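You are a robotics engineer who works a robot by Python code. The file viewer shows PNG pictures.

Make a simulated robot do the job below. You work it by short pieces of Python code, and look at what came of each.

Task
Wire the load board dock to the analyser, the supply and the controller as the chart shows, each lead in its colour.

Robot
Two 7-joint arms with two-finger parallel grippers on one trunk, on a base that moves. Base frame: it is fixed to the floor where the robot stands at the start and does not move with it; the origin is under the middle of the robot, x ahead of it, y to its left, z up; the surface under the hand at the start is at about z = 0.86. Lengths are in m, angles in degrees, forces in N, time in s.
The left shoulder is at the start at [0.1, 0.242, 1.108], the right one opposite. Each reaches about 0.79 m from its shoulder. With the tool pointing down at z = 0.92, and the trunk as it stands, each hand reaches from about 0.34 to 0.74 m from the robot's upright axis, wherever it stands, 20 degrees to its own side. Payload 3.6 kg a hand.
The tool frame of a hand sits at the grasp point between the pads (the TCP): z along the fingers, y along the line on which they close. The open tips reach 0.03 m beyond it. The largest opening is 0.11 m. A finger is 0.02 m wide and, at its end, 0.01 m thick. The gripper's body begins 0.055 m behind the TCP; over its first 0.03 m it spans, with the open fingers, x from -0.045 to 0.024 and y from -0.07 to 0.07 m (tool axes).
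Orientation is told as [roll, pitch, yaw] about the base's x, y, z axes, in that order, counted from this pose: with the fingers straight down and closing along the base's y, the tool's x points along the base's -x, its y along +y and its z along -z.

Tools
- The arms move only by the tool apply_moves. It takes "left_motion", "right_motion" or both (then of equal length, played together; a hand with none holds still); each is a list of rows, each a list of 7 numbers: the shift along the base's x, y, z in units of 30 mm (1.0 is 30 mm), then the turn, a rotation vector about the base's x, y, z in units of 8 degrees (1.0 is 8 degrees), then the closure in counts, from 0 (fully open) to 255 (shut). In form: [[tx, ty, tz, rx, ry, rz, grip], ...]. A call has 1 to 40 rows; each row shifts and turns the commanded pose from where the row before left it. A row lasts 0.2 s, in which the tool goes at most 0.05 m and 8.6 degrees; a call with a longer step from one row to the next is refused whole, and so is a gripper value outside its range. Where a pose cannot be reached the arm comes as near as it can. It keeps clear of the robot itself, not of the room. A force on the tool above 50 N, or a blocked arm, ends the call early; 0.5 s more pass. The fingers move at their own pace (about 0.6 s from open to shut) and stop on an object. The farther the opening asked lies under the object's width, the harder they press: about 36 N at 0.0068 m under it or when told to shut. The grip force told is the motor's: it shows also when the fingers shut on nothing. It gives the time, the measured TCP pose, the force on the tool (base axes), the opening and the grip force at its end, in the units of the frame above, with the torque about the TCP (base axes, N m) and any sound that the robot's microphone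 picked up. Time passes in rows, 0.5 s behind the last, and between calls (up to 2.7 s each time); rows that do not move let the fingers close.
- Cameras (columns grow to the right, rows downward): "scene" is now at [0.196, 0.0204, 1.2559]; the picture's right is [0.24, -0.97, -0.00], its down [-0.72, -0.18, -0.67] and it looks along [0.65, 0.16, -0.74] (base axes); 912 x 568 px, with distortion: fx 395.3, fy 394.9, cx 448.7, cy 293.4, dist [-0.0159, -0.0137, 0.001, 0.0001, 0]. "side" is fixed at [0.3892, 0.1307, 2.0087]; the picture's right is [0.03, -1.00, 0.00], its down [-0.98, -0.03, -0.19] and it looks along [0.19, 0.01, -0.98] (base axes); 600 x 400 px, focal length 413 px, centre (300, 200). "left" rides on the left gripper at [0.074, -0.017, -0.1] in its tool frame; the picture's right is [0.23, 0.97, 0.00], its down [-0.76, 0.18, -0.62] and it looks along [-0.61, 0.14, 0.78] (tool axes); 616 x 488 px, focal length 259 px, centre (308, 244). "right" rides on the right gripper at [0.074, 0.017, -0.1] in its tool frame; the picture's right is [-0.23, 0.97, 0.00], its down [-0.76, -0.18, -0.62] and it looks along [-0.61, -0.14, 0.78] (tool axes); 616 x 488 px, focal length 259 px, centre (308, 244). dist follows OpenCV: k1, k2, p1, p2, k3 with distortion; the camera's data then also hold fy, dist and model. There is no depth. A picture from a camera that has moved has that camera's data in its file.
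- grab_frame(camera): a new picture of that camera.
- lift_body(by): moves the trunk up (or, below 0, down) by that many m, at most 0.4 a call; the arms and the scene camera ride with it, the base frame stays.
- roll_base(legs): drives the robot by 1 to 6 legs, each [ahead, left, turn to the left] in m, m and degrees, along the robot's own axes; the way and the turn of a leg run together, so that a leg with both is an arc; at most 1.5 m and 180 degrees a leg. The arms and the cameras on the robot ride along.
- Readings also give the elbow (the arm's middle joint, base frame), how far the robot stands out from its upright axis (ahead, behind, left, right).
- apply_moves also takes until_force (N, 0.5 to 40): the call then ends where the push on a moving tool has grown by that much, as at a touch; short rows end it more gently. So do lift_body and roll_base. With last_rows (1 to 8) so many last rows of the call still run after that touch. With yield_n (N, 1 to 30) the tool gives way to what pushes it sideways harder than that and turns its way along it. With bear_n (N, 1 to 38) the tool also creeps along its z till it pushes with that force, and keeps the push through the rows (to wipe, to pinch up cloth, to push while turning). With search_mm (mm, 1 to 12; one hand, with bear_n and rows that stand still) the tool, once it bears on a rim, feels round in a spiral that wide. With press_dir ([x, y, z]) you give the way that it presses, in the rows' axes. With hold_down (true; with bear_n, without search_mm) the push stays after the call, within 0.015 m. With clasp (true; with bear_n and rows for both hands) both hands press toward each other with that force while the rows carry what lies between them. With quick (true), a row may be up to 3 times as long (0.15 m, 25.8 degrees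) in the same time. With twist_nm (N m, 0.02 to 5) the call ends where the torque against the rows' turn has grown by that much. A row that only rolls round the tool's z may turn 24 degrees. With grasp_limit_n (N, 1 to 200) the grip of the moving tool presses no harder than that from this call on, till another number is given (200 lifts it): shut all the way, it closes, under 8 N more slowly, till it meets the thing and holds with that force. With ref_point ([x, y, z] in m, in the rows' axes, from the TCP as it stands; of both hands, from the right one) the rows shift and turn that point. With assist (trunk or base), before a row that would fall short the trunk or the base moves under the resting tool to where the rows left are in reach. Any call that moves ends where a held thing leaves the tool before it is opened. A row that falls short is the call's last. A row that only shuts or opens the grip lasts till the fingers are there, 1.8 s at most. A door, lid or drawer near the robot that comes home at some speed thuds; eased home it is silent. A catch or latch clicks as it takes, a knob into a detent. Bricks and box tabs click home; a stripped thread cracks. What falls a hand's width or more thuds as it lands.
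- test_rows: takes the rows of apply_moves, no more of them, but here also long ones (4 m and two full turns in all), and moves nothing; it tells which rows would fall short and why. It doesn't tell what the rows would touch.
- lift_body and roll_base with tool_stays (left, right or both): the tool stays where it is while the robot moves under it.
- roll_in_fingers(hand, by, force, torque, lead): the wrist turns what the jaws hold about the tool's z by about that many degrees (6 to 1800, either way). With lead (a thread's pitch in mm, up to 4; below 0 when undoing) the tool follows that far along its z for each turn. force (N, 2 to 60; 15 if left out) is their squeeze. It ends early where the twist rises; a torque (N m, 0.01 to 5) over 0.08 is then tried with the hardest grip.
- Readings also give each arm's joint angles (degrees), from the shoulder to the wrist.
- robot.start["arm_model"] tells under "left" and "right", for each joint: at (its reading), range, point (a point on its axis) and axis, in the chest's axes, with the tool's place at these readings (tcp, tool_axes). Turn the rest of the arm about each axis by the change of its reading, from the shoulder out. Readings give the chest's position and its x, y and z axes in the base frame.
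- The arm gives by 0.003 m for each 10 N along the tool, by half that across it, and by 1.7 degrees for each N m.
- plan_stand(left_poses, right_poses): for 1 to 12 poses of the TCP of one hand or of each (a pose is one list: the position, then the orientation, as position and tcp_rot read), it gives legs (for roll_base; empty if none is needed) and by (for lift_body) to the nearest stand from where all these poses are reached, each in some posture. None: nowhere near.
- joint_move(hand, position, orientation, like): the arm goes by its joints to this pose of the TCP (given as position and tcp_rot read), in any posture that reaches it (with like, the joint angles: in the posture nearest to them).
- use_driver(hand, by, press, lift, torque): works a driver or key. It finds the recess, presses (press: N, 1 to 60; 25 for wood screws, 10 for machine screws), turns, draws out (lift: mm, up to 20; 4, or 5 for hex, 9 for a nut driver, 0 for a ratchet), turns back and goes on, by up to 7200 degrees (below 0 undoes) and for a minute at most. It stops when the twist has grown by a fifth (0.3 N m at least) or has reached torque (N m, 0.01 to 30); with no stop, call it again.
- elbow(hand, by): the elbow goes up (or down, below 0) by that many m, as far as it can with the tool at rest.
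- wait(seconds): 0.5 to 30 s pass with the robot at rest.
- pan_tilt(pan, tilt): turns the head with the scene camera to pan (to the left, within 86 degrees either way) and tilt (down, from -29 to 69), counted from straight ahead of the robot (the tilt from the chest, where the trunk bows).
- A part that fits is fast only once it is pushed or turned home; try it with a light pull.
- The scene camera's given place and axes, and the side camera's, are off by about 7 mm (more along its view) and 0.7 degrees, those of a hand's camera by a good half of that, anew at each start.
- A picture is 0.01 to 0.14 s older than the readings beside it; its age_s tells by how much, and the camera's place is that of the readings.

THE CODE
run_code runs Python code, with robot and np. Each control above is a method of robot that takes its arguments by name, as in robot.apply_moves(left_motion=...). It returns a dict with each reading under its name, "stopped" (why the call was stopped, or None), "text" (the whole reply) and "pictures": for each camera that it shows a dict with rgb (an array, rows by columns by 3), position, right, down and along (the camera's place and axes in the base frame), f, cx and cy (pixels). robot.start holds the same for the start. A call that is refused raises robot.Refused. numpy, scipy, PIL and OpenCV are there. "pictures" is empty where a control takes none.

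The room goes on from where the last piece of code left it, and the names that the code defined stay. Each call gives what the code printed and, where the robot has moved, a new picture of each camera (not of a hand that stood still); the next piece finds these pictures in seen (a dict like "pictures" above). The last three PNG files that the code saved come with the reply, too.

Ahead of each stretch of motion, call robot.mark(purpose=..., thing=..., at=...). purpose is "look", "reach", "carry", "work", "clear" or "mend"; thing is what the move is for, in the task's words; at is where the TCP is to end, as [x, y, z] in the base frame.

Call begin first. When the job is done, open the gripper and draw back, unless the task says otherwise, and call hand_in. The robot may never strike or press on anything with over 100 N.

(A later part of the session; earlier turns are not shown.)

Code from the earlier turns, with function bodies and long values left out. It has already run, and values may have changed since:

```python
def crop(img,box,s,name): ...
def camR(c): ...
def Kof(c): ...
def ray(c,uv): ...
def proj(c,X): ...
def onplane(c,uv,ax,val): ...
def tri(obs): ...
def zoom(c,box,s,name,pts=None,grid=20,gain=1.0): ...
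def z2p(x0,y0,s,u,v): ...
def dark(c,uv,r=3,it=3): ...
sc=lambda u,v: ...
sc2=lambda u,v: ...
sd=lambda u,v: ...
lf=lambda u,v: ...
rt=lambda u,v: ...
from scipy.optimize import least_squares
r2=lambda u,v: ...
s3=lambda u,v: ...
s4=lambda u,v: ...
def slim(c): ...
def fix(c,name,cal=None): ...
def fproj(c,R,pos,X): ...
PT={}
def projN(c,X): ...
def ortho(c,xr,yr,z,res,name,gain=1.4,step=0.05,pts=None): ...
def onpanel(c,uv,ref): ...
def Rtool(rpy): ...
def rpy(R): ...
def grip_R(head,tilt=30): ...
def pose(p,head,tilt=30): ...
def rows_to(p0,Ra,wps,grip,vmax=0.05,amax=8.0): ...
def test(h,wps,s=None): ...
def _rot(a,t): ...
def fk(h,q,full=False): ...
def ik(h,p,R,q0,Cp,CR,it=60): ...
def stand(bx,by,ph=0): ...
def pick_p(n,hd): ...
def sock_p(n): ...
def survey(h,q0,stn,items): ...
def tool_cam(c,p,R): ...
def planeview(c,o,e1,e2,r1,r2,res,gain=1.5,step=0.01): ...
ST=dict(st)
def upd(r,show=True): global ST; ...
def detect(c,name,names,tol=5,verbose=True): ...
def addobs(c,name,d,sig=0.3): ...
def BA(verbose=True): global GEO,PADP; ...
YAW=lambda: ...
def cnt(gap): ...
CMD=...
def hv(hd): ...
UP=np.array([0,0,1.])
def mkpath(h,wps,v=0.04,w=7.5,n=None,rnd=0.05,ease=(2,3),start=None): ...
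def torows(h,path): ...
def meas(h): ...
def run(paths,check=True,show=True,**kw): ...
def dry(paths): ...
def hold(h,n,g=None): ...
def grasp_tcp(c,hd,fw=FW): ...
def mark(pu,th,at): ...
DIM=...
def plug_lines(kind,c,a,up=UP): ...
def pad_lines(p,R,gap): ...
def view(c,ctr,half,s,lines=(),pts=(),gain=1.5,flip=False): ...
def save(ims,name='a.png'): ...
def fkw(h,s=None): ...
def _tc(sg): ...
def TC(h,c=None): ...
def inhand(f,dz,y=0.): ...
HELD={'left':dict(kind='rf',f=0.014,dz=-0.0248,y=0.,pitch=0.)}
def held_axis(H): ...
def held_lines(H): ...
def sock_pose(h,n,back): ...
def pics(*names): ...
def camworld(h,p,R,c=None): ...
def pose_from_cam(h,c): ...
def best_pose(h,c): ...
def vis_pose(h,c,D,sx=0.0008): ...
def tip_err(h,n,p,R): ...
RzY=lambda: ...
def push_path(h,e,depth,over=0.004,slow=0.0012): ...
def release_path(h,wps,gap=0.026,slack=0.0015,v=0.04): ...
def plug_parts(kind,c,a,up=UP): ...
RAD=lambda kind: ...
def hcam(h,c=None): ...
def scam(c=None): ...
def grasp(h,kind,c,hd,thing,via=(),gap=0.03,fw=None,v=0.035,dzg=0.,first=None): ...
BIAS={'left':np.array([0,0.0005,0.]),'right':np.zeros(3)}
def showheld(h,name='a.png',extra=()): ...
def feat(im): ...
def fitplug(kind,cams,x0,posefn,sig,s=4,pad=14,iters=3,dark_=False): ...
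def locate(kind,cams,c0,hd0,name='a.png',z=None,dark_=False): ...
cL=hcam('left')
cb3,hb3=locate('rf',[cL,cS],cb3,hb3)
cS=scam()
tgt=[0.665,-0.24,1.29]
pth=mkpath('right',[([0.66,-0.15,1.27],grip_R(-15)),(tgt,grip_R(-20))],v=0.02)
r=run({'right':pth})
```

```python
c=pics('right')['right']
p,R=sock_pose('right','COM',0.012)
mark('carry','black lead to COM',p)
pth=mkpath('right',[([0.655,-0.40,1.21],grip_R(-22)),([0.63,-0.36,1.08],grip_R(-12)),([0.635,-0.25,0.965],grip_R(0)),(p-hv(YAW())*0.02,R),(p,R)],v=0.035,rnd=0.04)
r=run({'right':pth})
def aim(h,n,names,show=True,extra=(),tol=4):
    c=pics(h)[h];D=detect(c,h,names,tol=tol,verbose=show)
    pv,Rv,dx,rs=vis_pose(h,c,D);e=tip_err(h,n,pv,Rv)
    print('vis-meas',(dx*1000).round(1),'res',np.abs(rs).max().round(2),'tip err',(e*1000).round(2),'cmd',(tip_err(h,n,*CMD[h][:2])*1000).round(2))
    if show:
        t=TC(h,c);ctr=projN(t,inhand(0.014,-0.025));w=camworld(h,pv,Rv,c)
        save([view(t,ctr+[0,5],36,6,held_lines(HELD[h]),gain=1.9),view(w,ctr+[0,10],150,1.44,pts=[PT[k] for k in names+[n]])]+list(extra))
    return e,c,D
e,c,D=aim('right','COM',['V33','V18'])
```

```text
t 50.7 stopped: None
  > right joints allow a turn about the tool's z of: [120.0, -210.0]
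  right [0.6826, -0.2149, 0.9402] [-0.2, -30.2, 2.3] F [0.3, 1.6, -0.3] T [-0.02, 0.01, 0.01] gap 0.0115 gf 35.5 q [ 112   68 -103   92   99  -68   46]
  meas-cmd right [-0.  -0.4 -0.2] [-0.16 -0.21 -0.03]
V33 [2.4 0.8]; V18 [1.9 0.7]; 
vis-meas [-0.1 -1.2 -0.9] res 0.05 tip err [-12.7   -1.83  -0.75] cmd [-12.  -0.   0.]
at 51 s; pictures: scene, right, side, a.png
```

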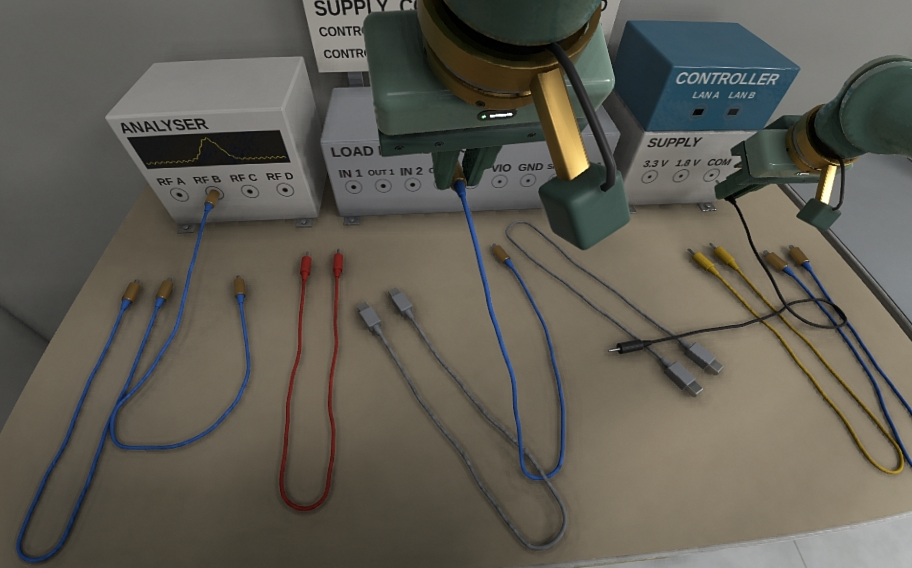

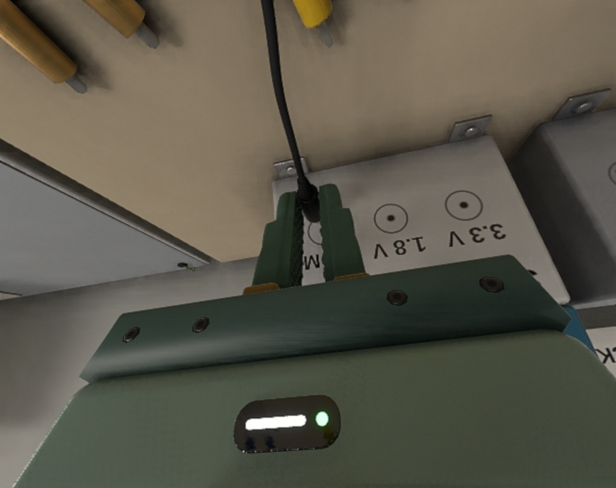

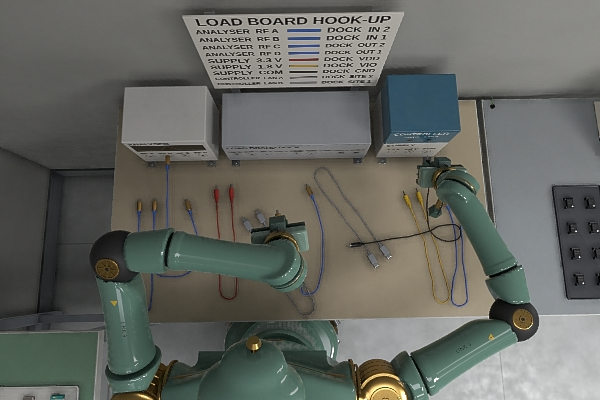

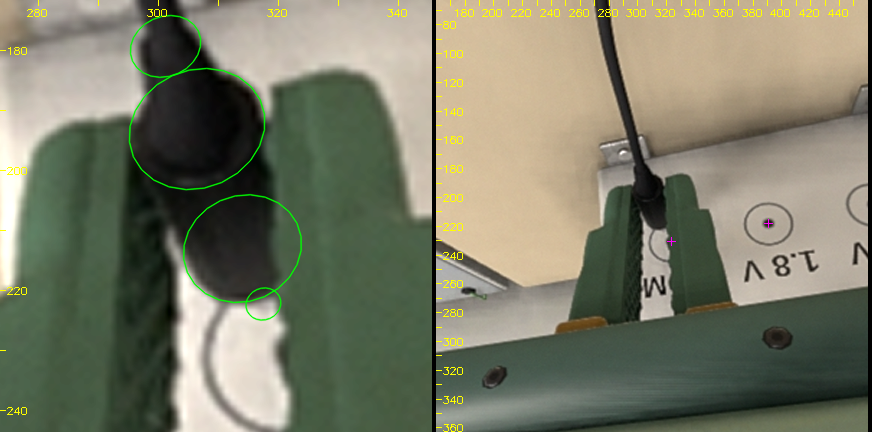

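```python
addobs(c,'right',D,0.25)
def vis_tip(h,n,names):
    c=pics(h)[h];D=detect(c,h,names,tol=4,verbose=False);pv,Rv,dx,rs=vis_pose(h,c,D);return tip_err(h,n,pv,Rv),np.abs(rs).max()
def push(h,n,e,names,thing,force=19,step=0.002,over=0.012):
    d=DIM[HELD[h]['kind']]['pl'];pth=push_path(h,e,d,over=over,slow=step)
    mark('work',thing,pth[-1][0]-hv(YAW())*over)
    r=run({h:pth},until_force=force,show=False)
    t,rs=vis_tip(h,n,names)
    print('push:',(r['stopped'] or '')[:20],'of',len(pth),[l for l in r['text'].split('\n') if 'heard' in l],'F',r[h+'_force'],'T',r[h+'_wrist_torque'],'tip',(t*1000).round(2),'res %.2f'%rs,'gap',r[h+'_finger_gap'])
    return r,t
def pull(h,n,names,thing,N=4.,k=2900.):
    p,R,g=CMD[h];a=hv(YAW());F=np.array(ST[h+'_force']);f0=F@a;d=(N-f0)/k
    pth=([(p-a*d*0.6,R,g)] if d>0.004 else [])+[(p-a*d,R,g)]*3
    mark('work',thing+', light pull',pth[-1][0])
    r=run({h:pth},show=False);t,rs=vis_tip(h,n,names)
    print('pull:',r.get(h+'_mean force'),[l for l in r['text'].split('\n') if 'heard' in l],'tip',(t*1000).round(2))
    return r,t
r,t=push('right','COM',e,['V33','V18'],'black lead into COM')
showheld('right')
```

```text
push: stopped in row 15 (r of 18 ['heard: snap'] F [-6.5, -2.2, 1.8] T [-0.07, 0.09, -0.1] tip [12.8  -0.21  0.01] res 0.05 gap 0.0115
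at 54 s; pictures: scene, right, side, a.png
```

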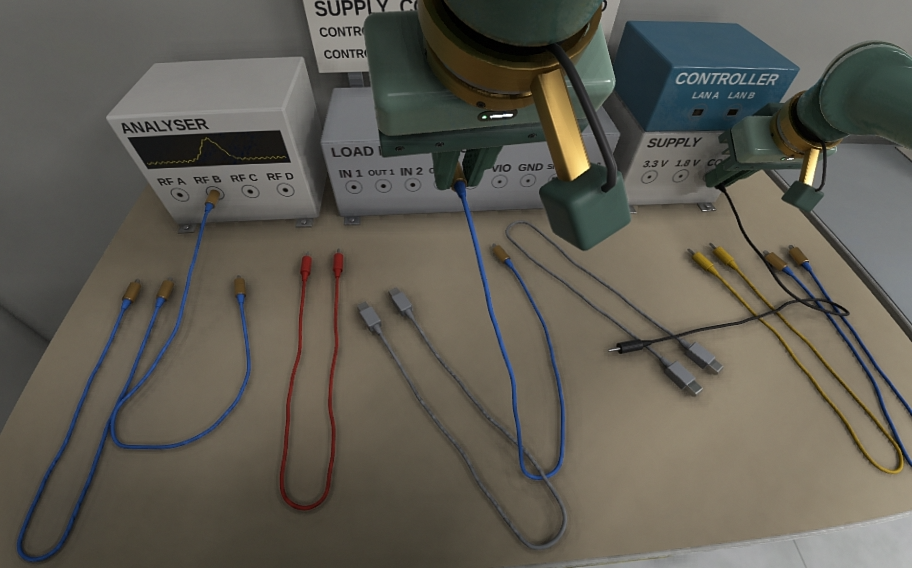

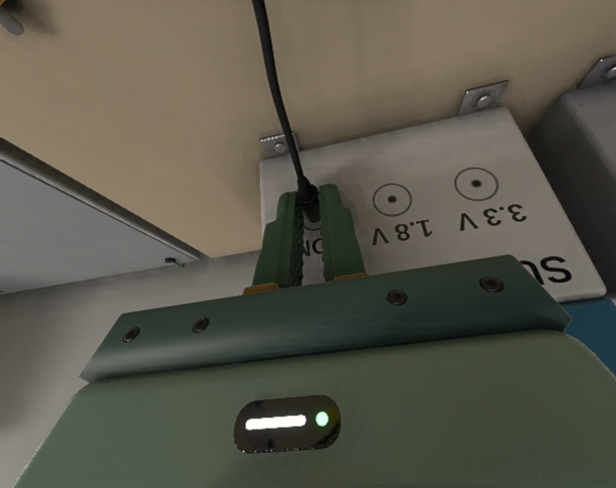

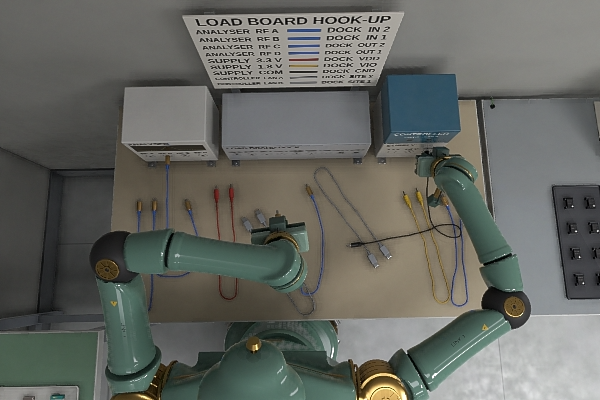

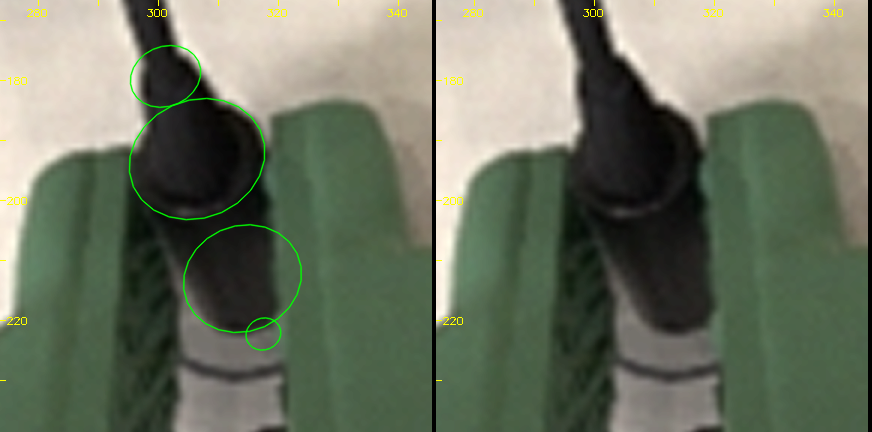

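```python
r,t=pull('right','COM',['V33','V18'],'black lead in COM')
cS=scam();c0=onplane(cS,(631,347),2,0.867)
cb,hb=locate('ban',[cS],c0,105,None,dark_=True)
save([view(cS,(640,350),45,8,plug_lines('ban',cb,hv(hb)),gain=1.6),ortho(cS,(0.38,0.72),(-0.36,0.14),0.864,0.0007,None)])
```

```text
pull: [2.15, -3.38, -1.41] [] tip [13.01 -0.14 -0.01]
plug [ 0.4786 -0.0232  0.8668] hd 99.6
at 55 s; pictures: scene, side, a.png
```

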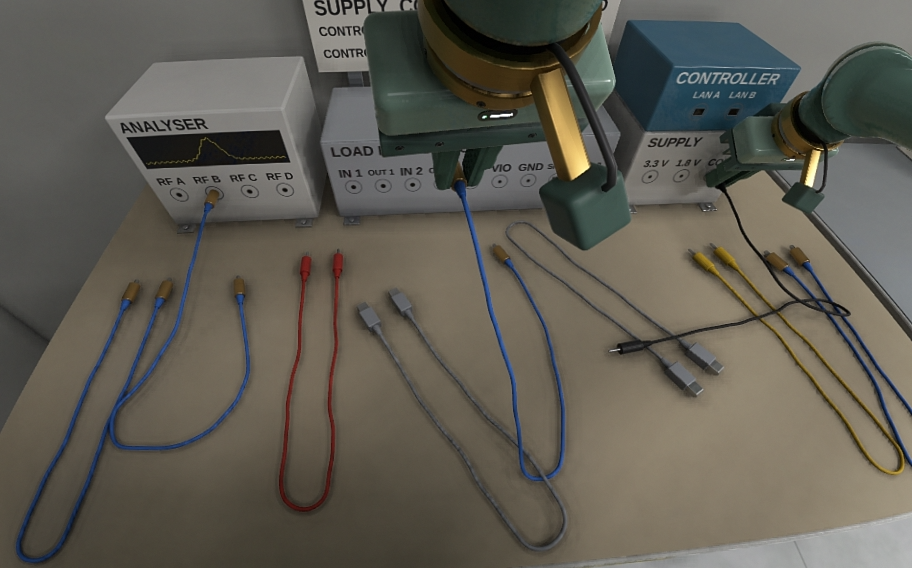

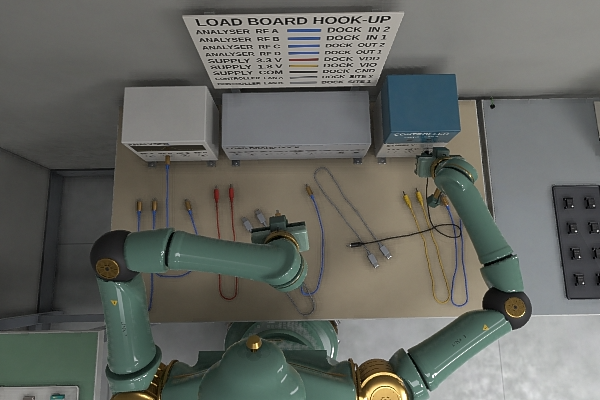

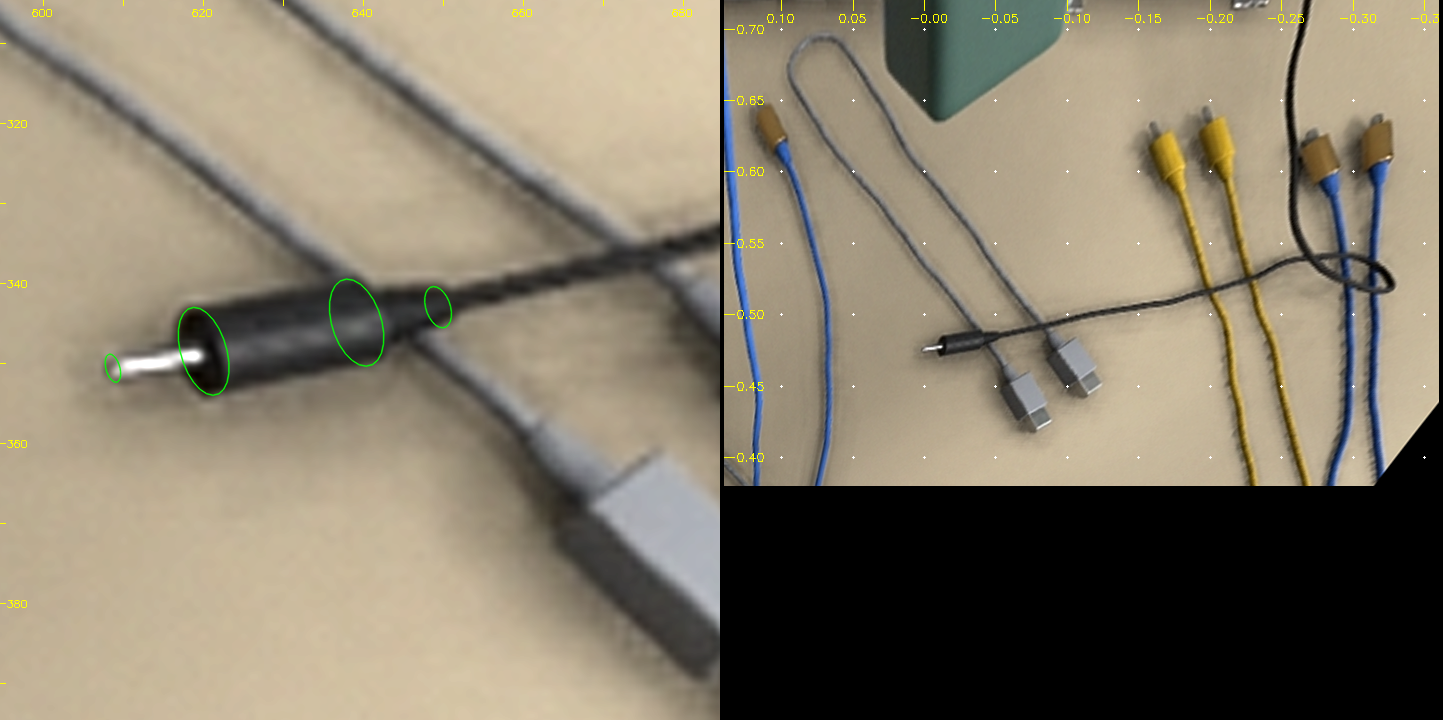

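```python
def pregrasp(kind,c,hd,hgt=0.05): return grasp_tcp(c,hd,0.0145)+UP*hgt-hv(hd)*0.01
pre=pregrasp('ban',cb,hb,0.045)
pr=release_path('right',[([0.58,-0.13,1.02],grip_R(45),cnt(0.024)),(pre+[0.01,-0.01,0.03],grip_R(hb-5)),(pre,grip_R(hb))])
pl=hold('left',3)+mkpath('left',[([0.47,0.33,1.07],grip_R(25)),([0.46,0.47,0.995],grip_R(40))],n=len(pr)-3)
mark('reach','black lead, second plug',grasp_tcp(cb,hb))
r=run({'left':pl,'right':pr})
if r:
    cR=hcam('right');cb2,hb2=locate('ban',[cR],cb,hb,None,dark_=True)
    save([view(cR,projN(cR,cb2),45,6,plug_lines('ban',cb2,hv(hb2)),gain=1.8)])
```

```text
t 59.8 stopped: None
  > left joints allow a turn about the tool's z of: [90.0, -290.0]
  > right joints allow a turn about the tool's z of: [220.0, -140.0]
  left [0.4612, 0.4679, 0.9968] [0.1, -30.2, 39.6] F [-0.6, 0.4, 0.1] T [-0.03, -0.01, 0.01] gap 0.011 gf 35.8 q [ 132   55 -107  143 -142  121  -99]
  right [0.486, -0.0452, 0.9372] [0.4, -30.8, 99.2] F [-0.1, -0.1, -0.2] T [-0.01, 0.0, 0.02] gap 0.0251 gf 0.1 q [107  74 -96 119 140 -84 -34]
  meas-cmd left [ 1.2 -2.1  1.8] [ 0.19 -0.1  -0.35]
  meas-cmd right [3.3 2.2 0.2] [ 0.73  0.47 -0.19]
plug [ 0.4796 -0.025   0.8668] hd 100.4
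at 60 s; pictures: scene, right, left, side, a.png
```

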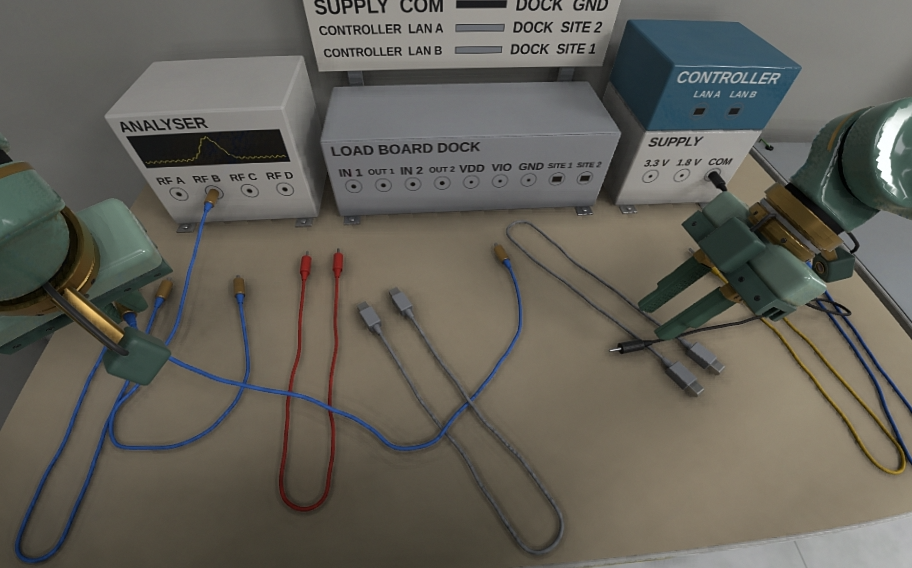

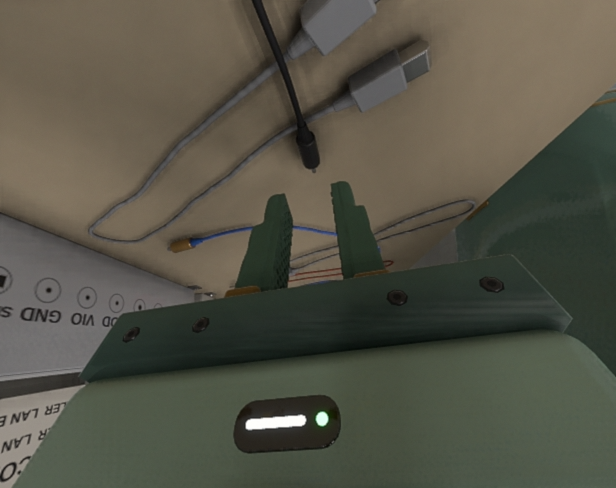

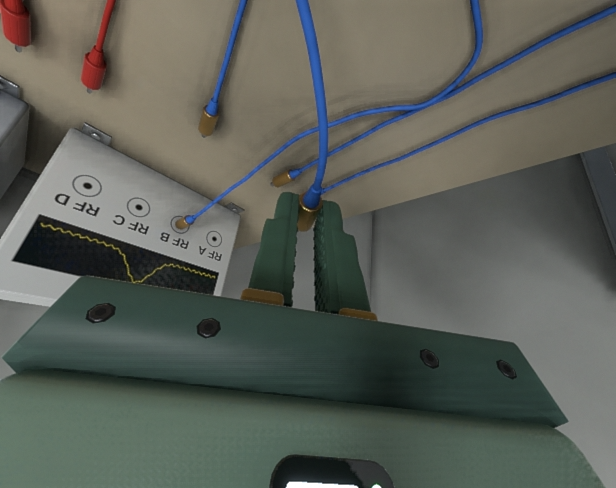

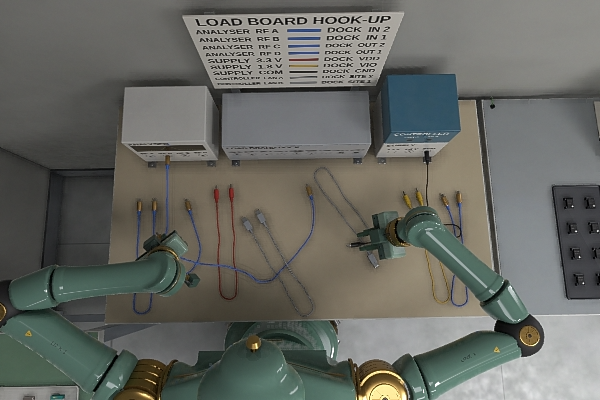

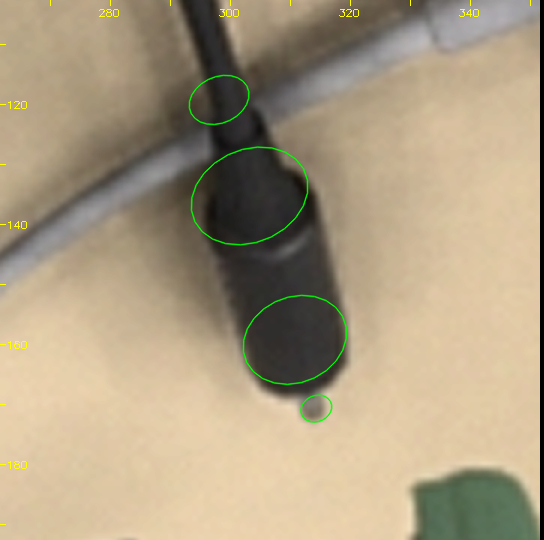

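```python
def resync(h):
    c=pics(h)[h];p,R=best_pose(h,c);CMD[h]=[p,R,CMD[h][2]]
resync('right');resync('left')
def axv(hd,pt): return hv(hd)*np.cos(np.radians(pt))+UP*np.sin(np.radians(pt))
cS=scam()
def showplug(kind,cams,c,a,name='a.png',px=200):
    ims=[]
    for cm in cams:
        d=(c-cm['position'])@cm['along'];half=int(0.034*cm['f']/d)
        ims.append(view(cm,projN(cm,c),half,px/half,plug_lines(kind,c,a),gain=1.9))
    save(ims,name)
def top_edge(cm,c,a,x,r):
    v=c+a*x-cm['position'];n_=v-(v@a)*a;return projN(cm,c+a*x-r*n_/np.linalg.norm(n_))
def res(x):
    c=x[:3];a=axv(x[3],x[4])
    return np.r_[projN(cR,c+a*0.026)-[314,171],top_edge(cR,c,a,0.012,0.0063)-[312.0,169],top_edge(cR,c,a,-0.012,0.0063)-[305.5,145.5],(c-cb)[:2]/0.0008*0.5,(x[3]-100)/2*0.5,(c[2]-0.8668+0.012*np.sin(np.radians(x[4])))/0.0002]
s=least_squares(res,np.r_[cb,100,0],x_scale=[.001,.001,.001,1,1]);print(s.x,s.fun.round(1))
showplug('ban',[cR,cS],s.x[:3],axv(*s.x[3:]))
```

```text
[ 0.4797 -0.0231  0.8672 99.6981 -1.7769] [-0.4  0.7  0.4 -1.1  0.2  0.3  0.7  0.  -0.1  0. ]
at 60 s; pictures: a.png
```

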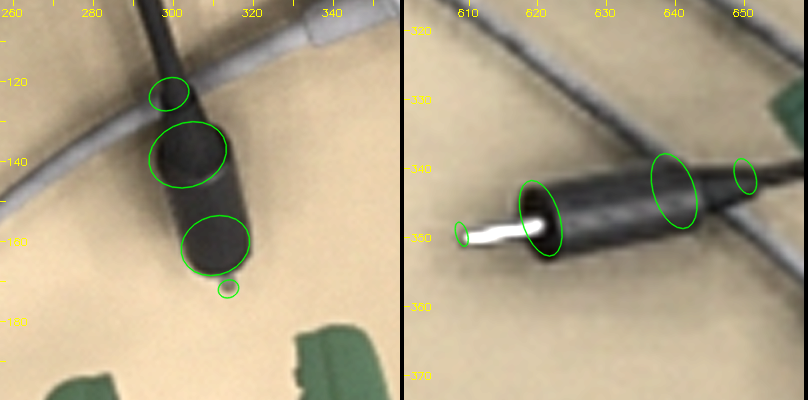

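```python
cb=s.x[:3];hb=s.x[3]
r=grasp('right','ban',cb,hb,'black lead, second plug',gap=0.023,fw=0.014,v=0.02)
showheld('right')
if r and 0.010<r['right_finger_gap']<0.0125:
    HELD['right']['pitch']=-1.5
    p0=CMD['right'][0];tgt=[0.52,0.12,1.14]
    mark('carry','black lead to GND',sock_pose('right','GND',0.012)[0])
    r=run({'right':mkpath('right',[(p0+[0,0.005,0.06],grip_R(97)),(tgt,grip_R(55))],v=0.03)})
```

```text
t 62.0 stopped: None
  > right joints allow a turn about the tool's z of: [220.0, -140.0]
  right [0.4829, -0.0376, 0.891] [-0.1, -29.7, 99.9] F [0.4, -0.4, 0.4] T [-0.02, -0.02, -0.04] gap 0.0117 gf 36.1 q [101  73 -97 120 131 -76 -37]
  meas-cmd right [ 0.8 -0.7 -1. ] [-0.28 -0.14  0.15]
held [ 14.4171   0.4604 -23.6561]
t 65.0 stopped: None
  > right joints allow a turn about the tool's z of: [150.0, -270.0]
  right [0.5179, 0.1211, 1.1376] [0.2, -30.0, 55.2] F [-0.5, -0.4, -0.3] T [-0.01, -0.01, -0.01] gap 0.0117 gf 36.0 q [138  43 -94 116 135 -82  45]
  meas-cmd right [-2.1  1.1 -2.4] [0.1  0.14 0.3 ]
at 65 s; pictures: scene, right, side, a.png
```

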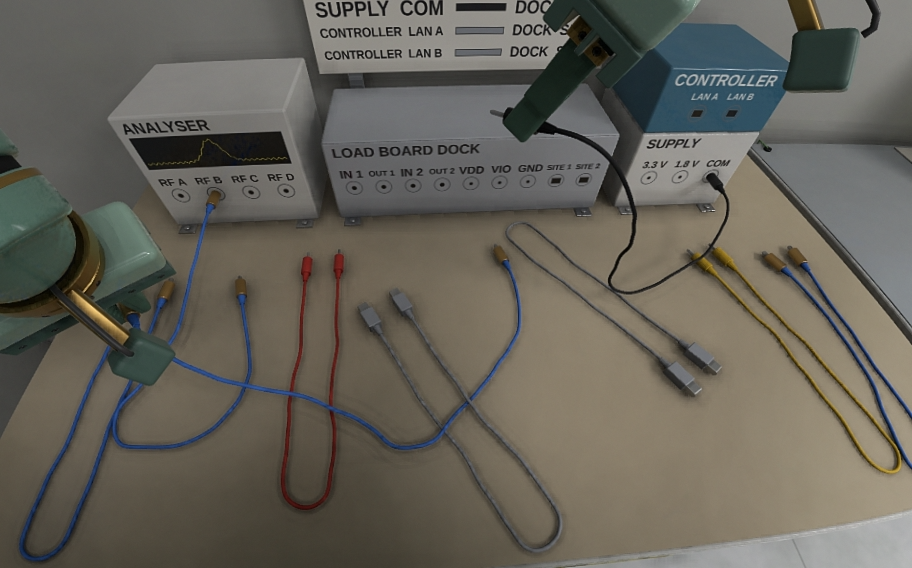

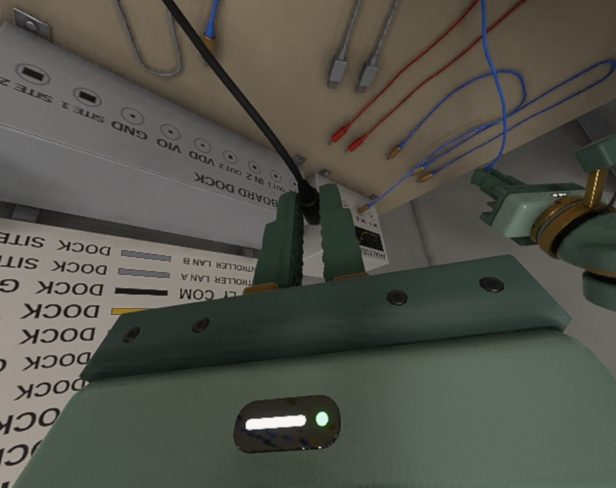

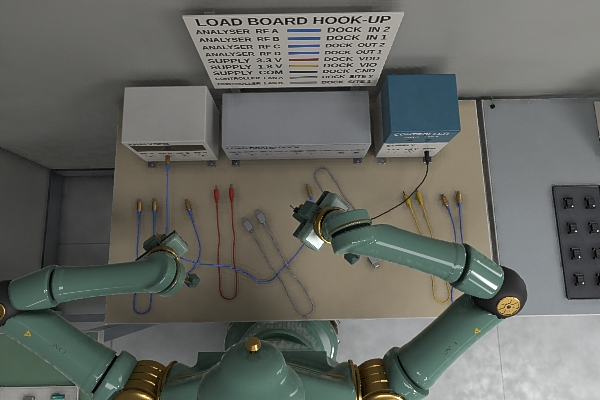

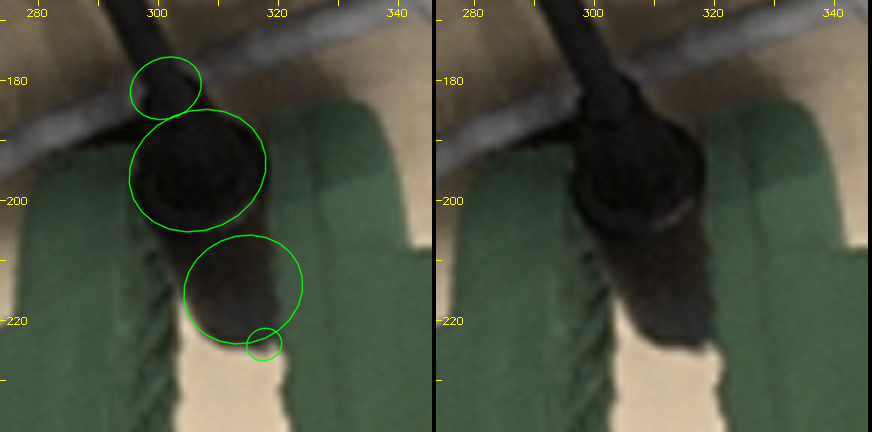

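```python
def world_held(h,p,R):
    H=HELD[h];return [l@R.T+p for l in held_lines(H)]
cS=scam();c=pics('right')['right'];p,R=best_pose('right',c)
im1=view(cS,projN(cS,p+R@inhand(0.012,-0.02)),45,6,world_held('right',p,R)+pad_lines(p,R,0.0135),gain=1.7)
HELD['right']['pitch']=-0.5
resync('right')
p,R=sock_pose('right','GND',0.012)
r=run({'right':mkpath('right',[([0.545,0.075,0.985],grip_R(18)),(p-hv(YAW())*0.04+UP*0.002,R),(p,R)],v=0.035)})
e,c,D=aim('right','GND',['SITE1','SITE2','VIO','VDD','OUT2'],extra=[im1])
```

```text
t 68.6 stopped: None
  > right joints allow a turn about the tool's z of: [80.0, -260.0]
  right [0.675, 0.0582, 0.938] [-0.3, -30.3, 2.4] F [0.2, 0.5, 0.4] T [0.03, 0.0, -0.01] gap 0.0117 gf 36.2 q [ 121   33 -116  101   92  -71   94]
  meas-cmd right [ 2.7 -3.1 -0.6] [-0.27  0.19  0.02]
SITE1 [30.1  9.8]; SITE2 [1.6 0.9]; VIO [1.6 1. ]; VDD [1.6 1.1]; OUT2 [1.8 1.2]; 
vis-meas [-0.8 -0.7 -0.4] res 28.23 tip err [-10.43  -3.38  -0.81] cmd [-12.  -0.   0.]
at 69 s; pictures: scene, right, side, a.png
```

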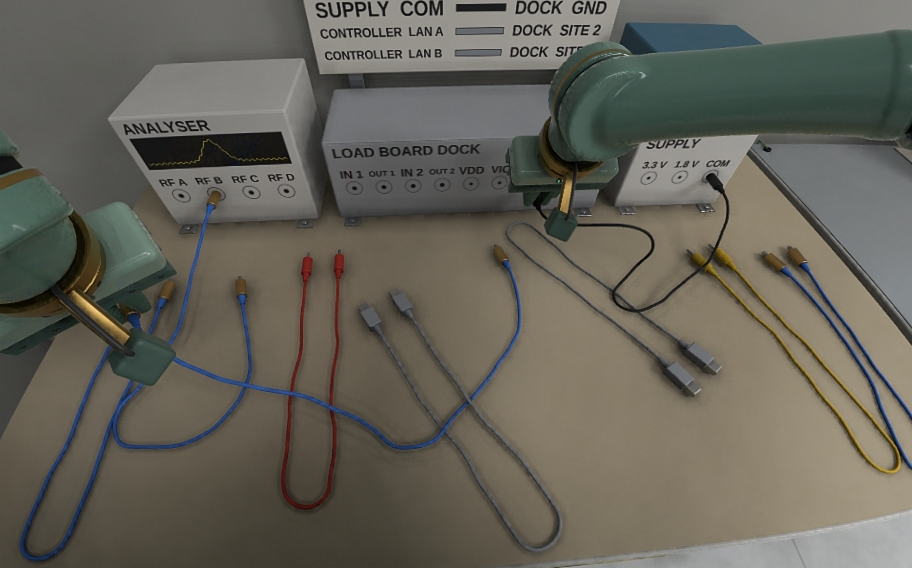

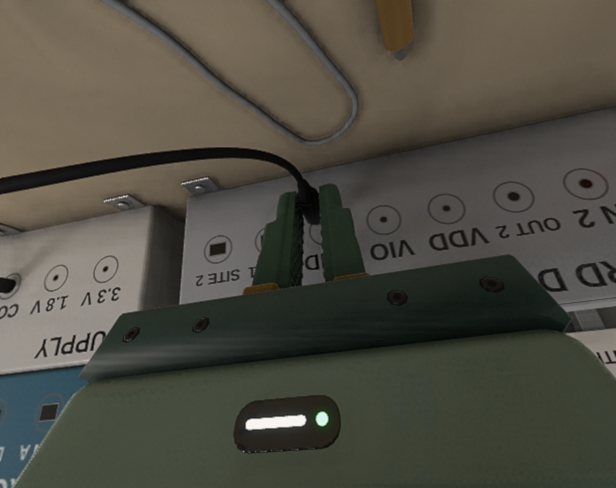

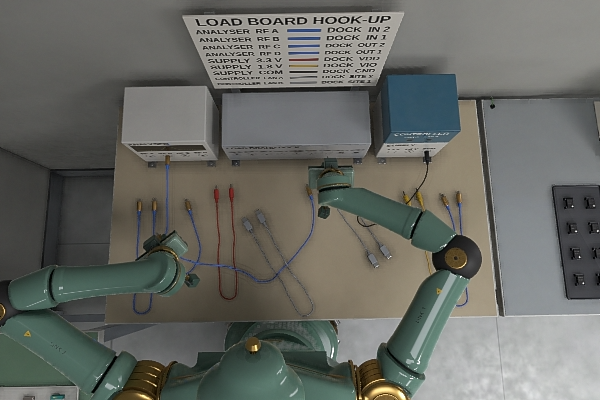

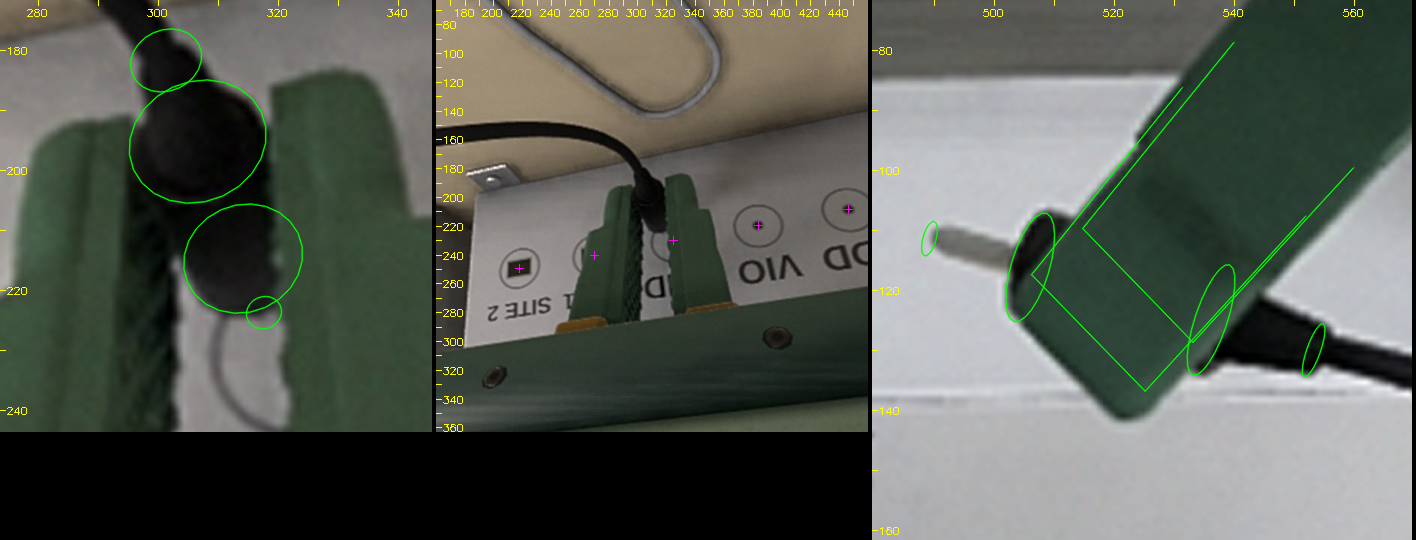

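```python
_det=detect
def detect(c,name,names,tol=5,verbose=True):
    D=_det(c,name,names,tol,False);cf=fix(c,name)
    dd={n:v-proj(cf,PT[n]) for n,v in D.items()}
    ok=[n for n in dd if np.abs(dd[n]).max()<tol+1.5]
    if len(ok)>2:
        med=np.median([dd[n] for n in ok],0);ok=[n for n in ok if np.abs(dd[n]-med).max()<1.8]
    if verbose: print({n:dd[n].round(1).tolist() for n in ok},'dropped',[n for n in names if n not in ok])
    return {n:D[n] for n in ok}
HELD['right']['pitch']=-1.0;DIM['ban']['pl']=0.0135
e,c,D=aim('right','GND',['SITE2','VIO','VDD','OUT2','IN2','V33'],show=False);addobs(c,'right',D,0.25)
cR=hcam('right');cS=scam()
def curve_hit(c1,uv,c2,poly,zr=(0.86,1.0)):
    best=None
    pl=np.vstack([np.linspace(a,b,40) for a,b in zip(poly[:-1],poly[1:])])
    for z in np.arange(zr[0],zr[1],0.0005):
        X=onplane(c1,uv,2,z);d=np.linalg.norm(pl-projN(c2,X),axis=1).min()
        if best is None or d<best[0]: best=(d,X)
    return best
poly=np.array([(295,170),(280,159),(250,152),(200,153),(100,167),(0,186)],float)
for uv in [(585,225),(600,225.5),(620,226),(640,229)]: print(curve_hit(cS,uv,cR,poly))
zoom(cS,(600,160,780,330),5,'a.png',gain=1.6)
```

```text
vis-meas [-0.5 -0.5 -0.4] res 0.09 tip err [-10.63  -3.23  -0.97] cmd [-12.5   -0.    -0.22]
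(np.float64(0.18570274671572834), array([0.6291, 0.0043, 0.9175]))
(np.float64(0.20451502528961724), array([ 0.6256, -0.0137,  0.9195]))
(np.float64(0.16761476782302032), array([ 0.6329, -0.0449,  0.9115]))
(np.float64(1.2422756810786584), array([ 0.6815, -0.1088,  0.86  ]))
at 69 s; pictures: a.png
```

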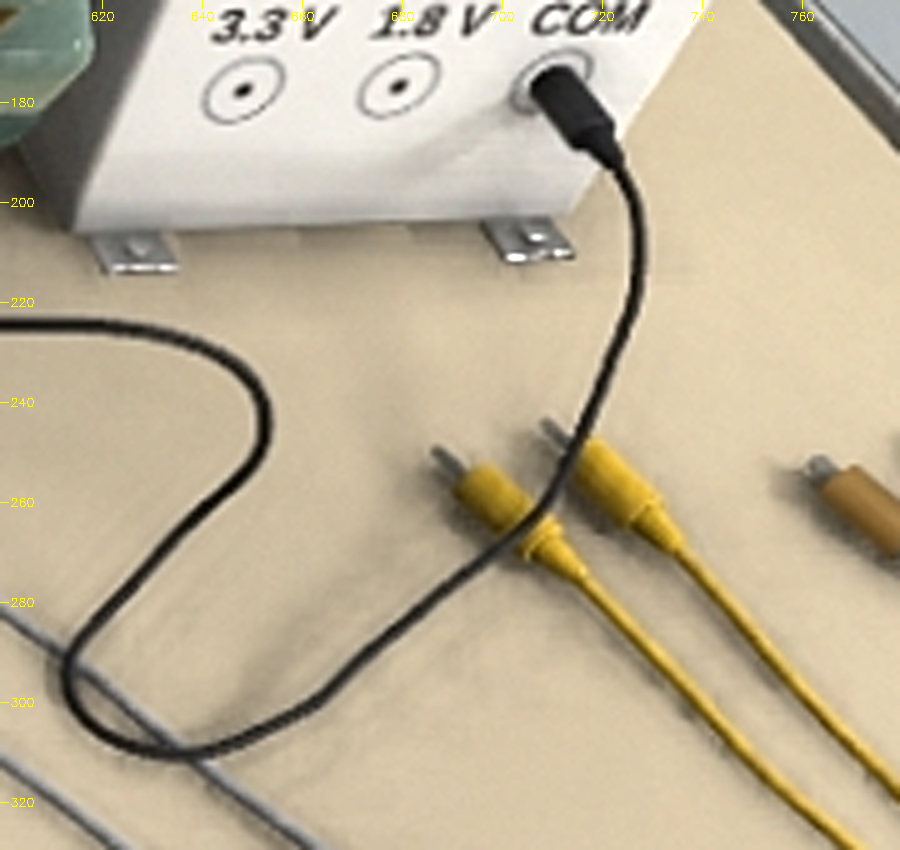

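```python
def plug_in(h,n,e,names,thing,force=19,N=4.5):
    r,t=push(h,n,e,names,thing,force=force)
    if 'snap' in r['text'] or 'click' in r['text']:
        r2,t2=pull(h,n,names,thing,N=N,k=2500.);return True
    print('NO SNAP');showheld(h);return False
ok=plug_in('right','GND',e,['SITE2','VIO','VDD','OUT2','IN2'],'black lead into GND')
cS=scam()
cg,hg=locate('lan',[cS],PT['g1b'],31,None);cg_a,hg_a=locate('lan',[cS],PT['g1a'],31,None)
save([view(cS,(385,308),36,9,plug_lines('lan',cg,hv(hg))+plug_lines('lan',cg_a,hv(hg_a)),gain=1.8),view(cS,(385,308),36,9,gain=1.8)])
```

```text
push: stopped in row 15 (r of 16 ['heard: snap'] F [-6.0, -2.4, -0.4] T [-0.05, 0.11, -0.03] tip [12.22 -0.19 -0.35] res 0.12 gap 0.0117
pull: [3.07, 0.51, -3.25] [] tip [12.21 -0.19 -0.3 ]
plug [0.549  0.2393 0.8675] hd 25.7
plug [0.5281 0.2763 0.8675] hd 27.4
at 73 s; pictures: scene, right, side, a.png
```

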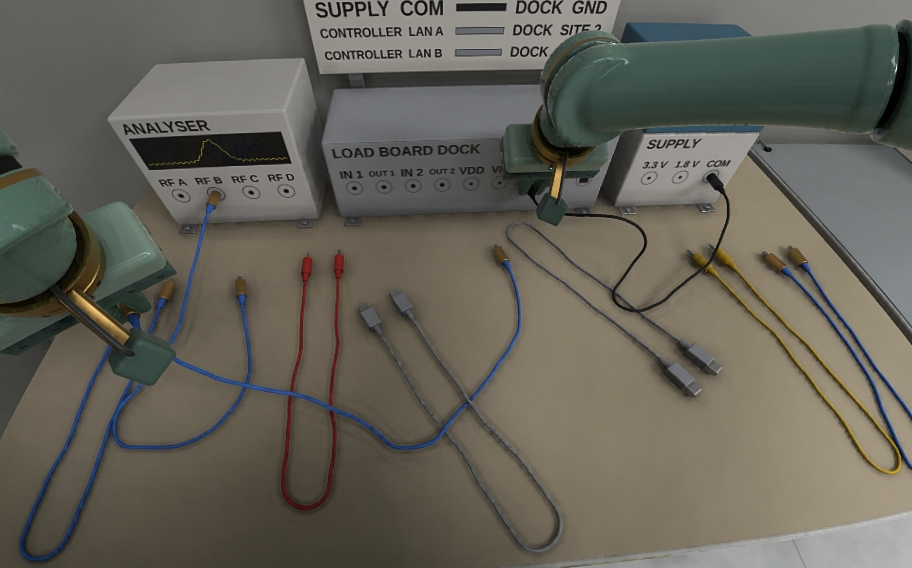

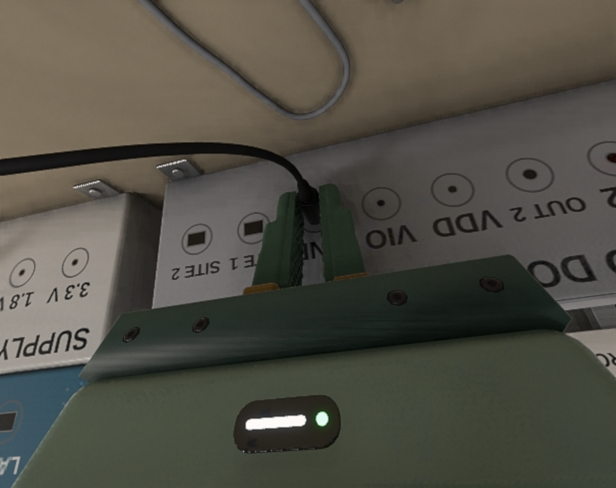

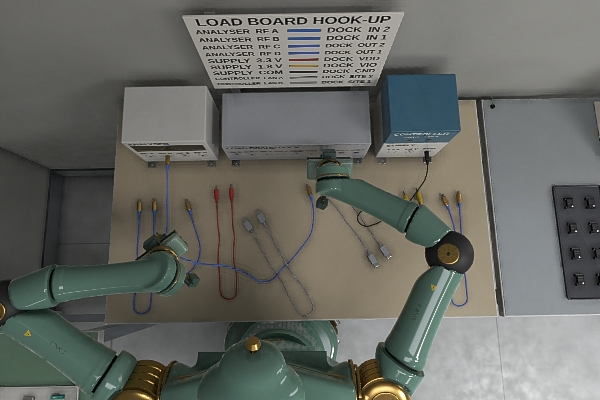

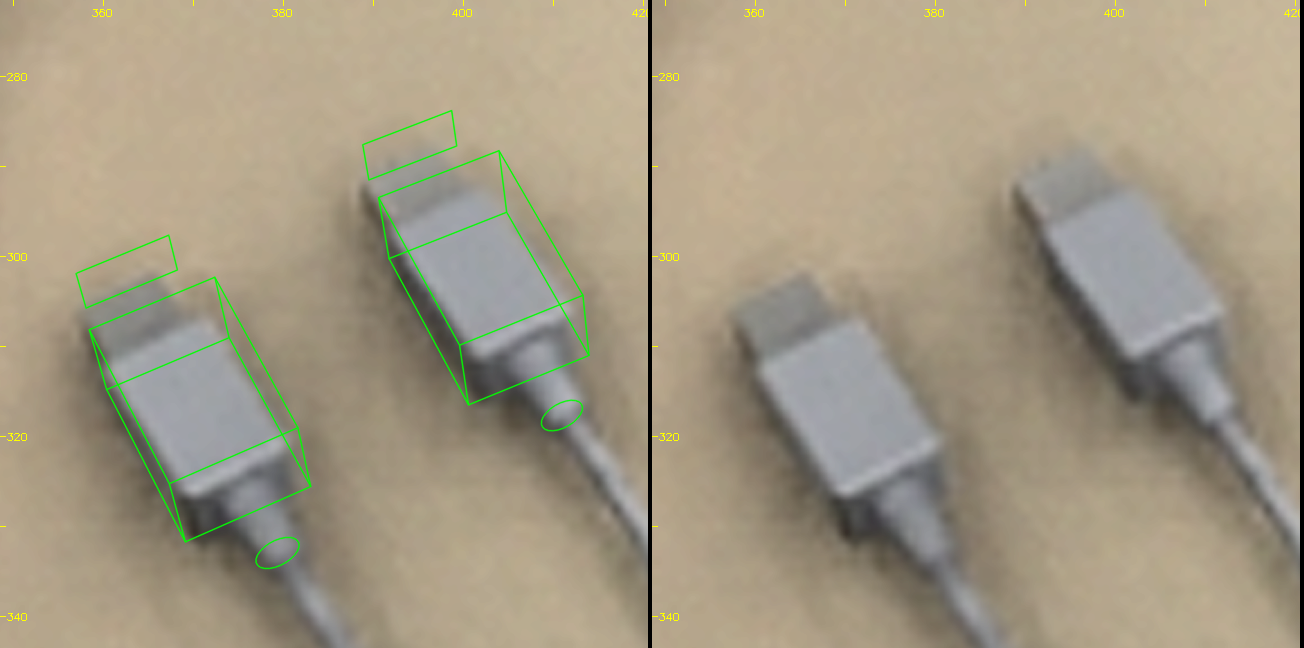

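```python
save([view(cL,(505,82),60,8,gain=1.9),planeview(hcam('right'),PT['SITE2'],-np.cross(UP,hv(YAW())),-UP,(-0.014,0.014),(-0.014,0.014),0.00006,step=0.005,gain=2.2)])
```

```text
at 73 s; pictures: a.png
```

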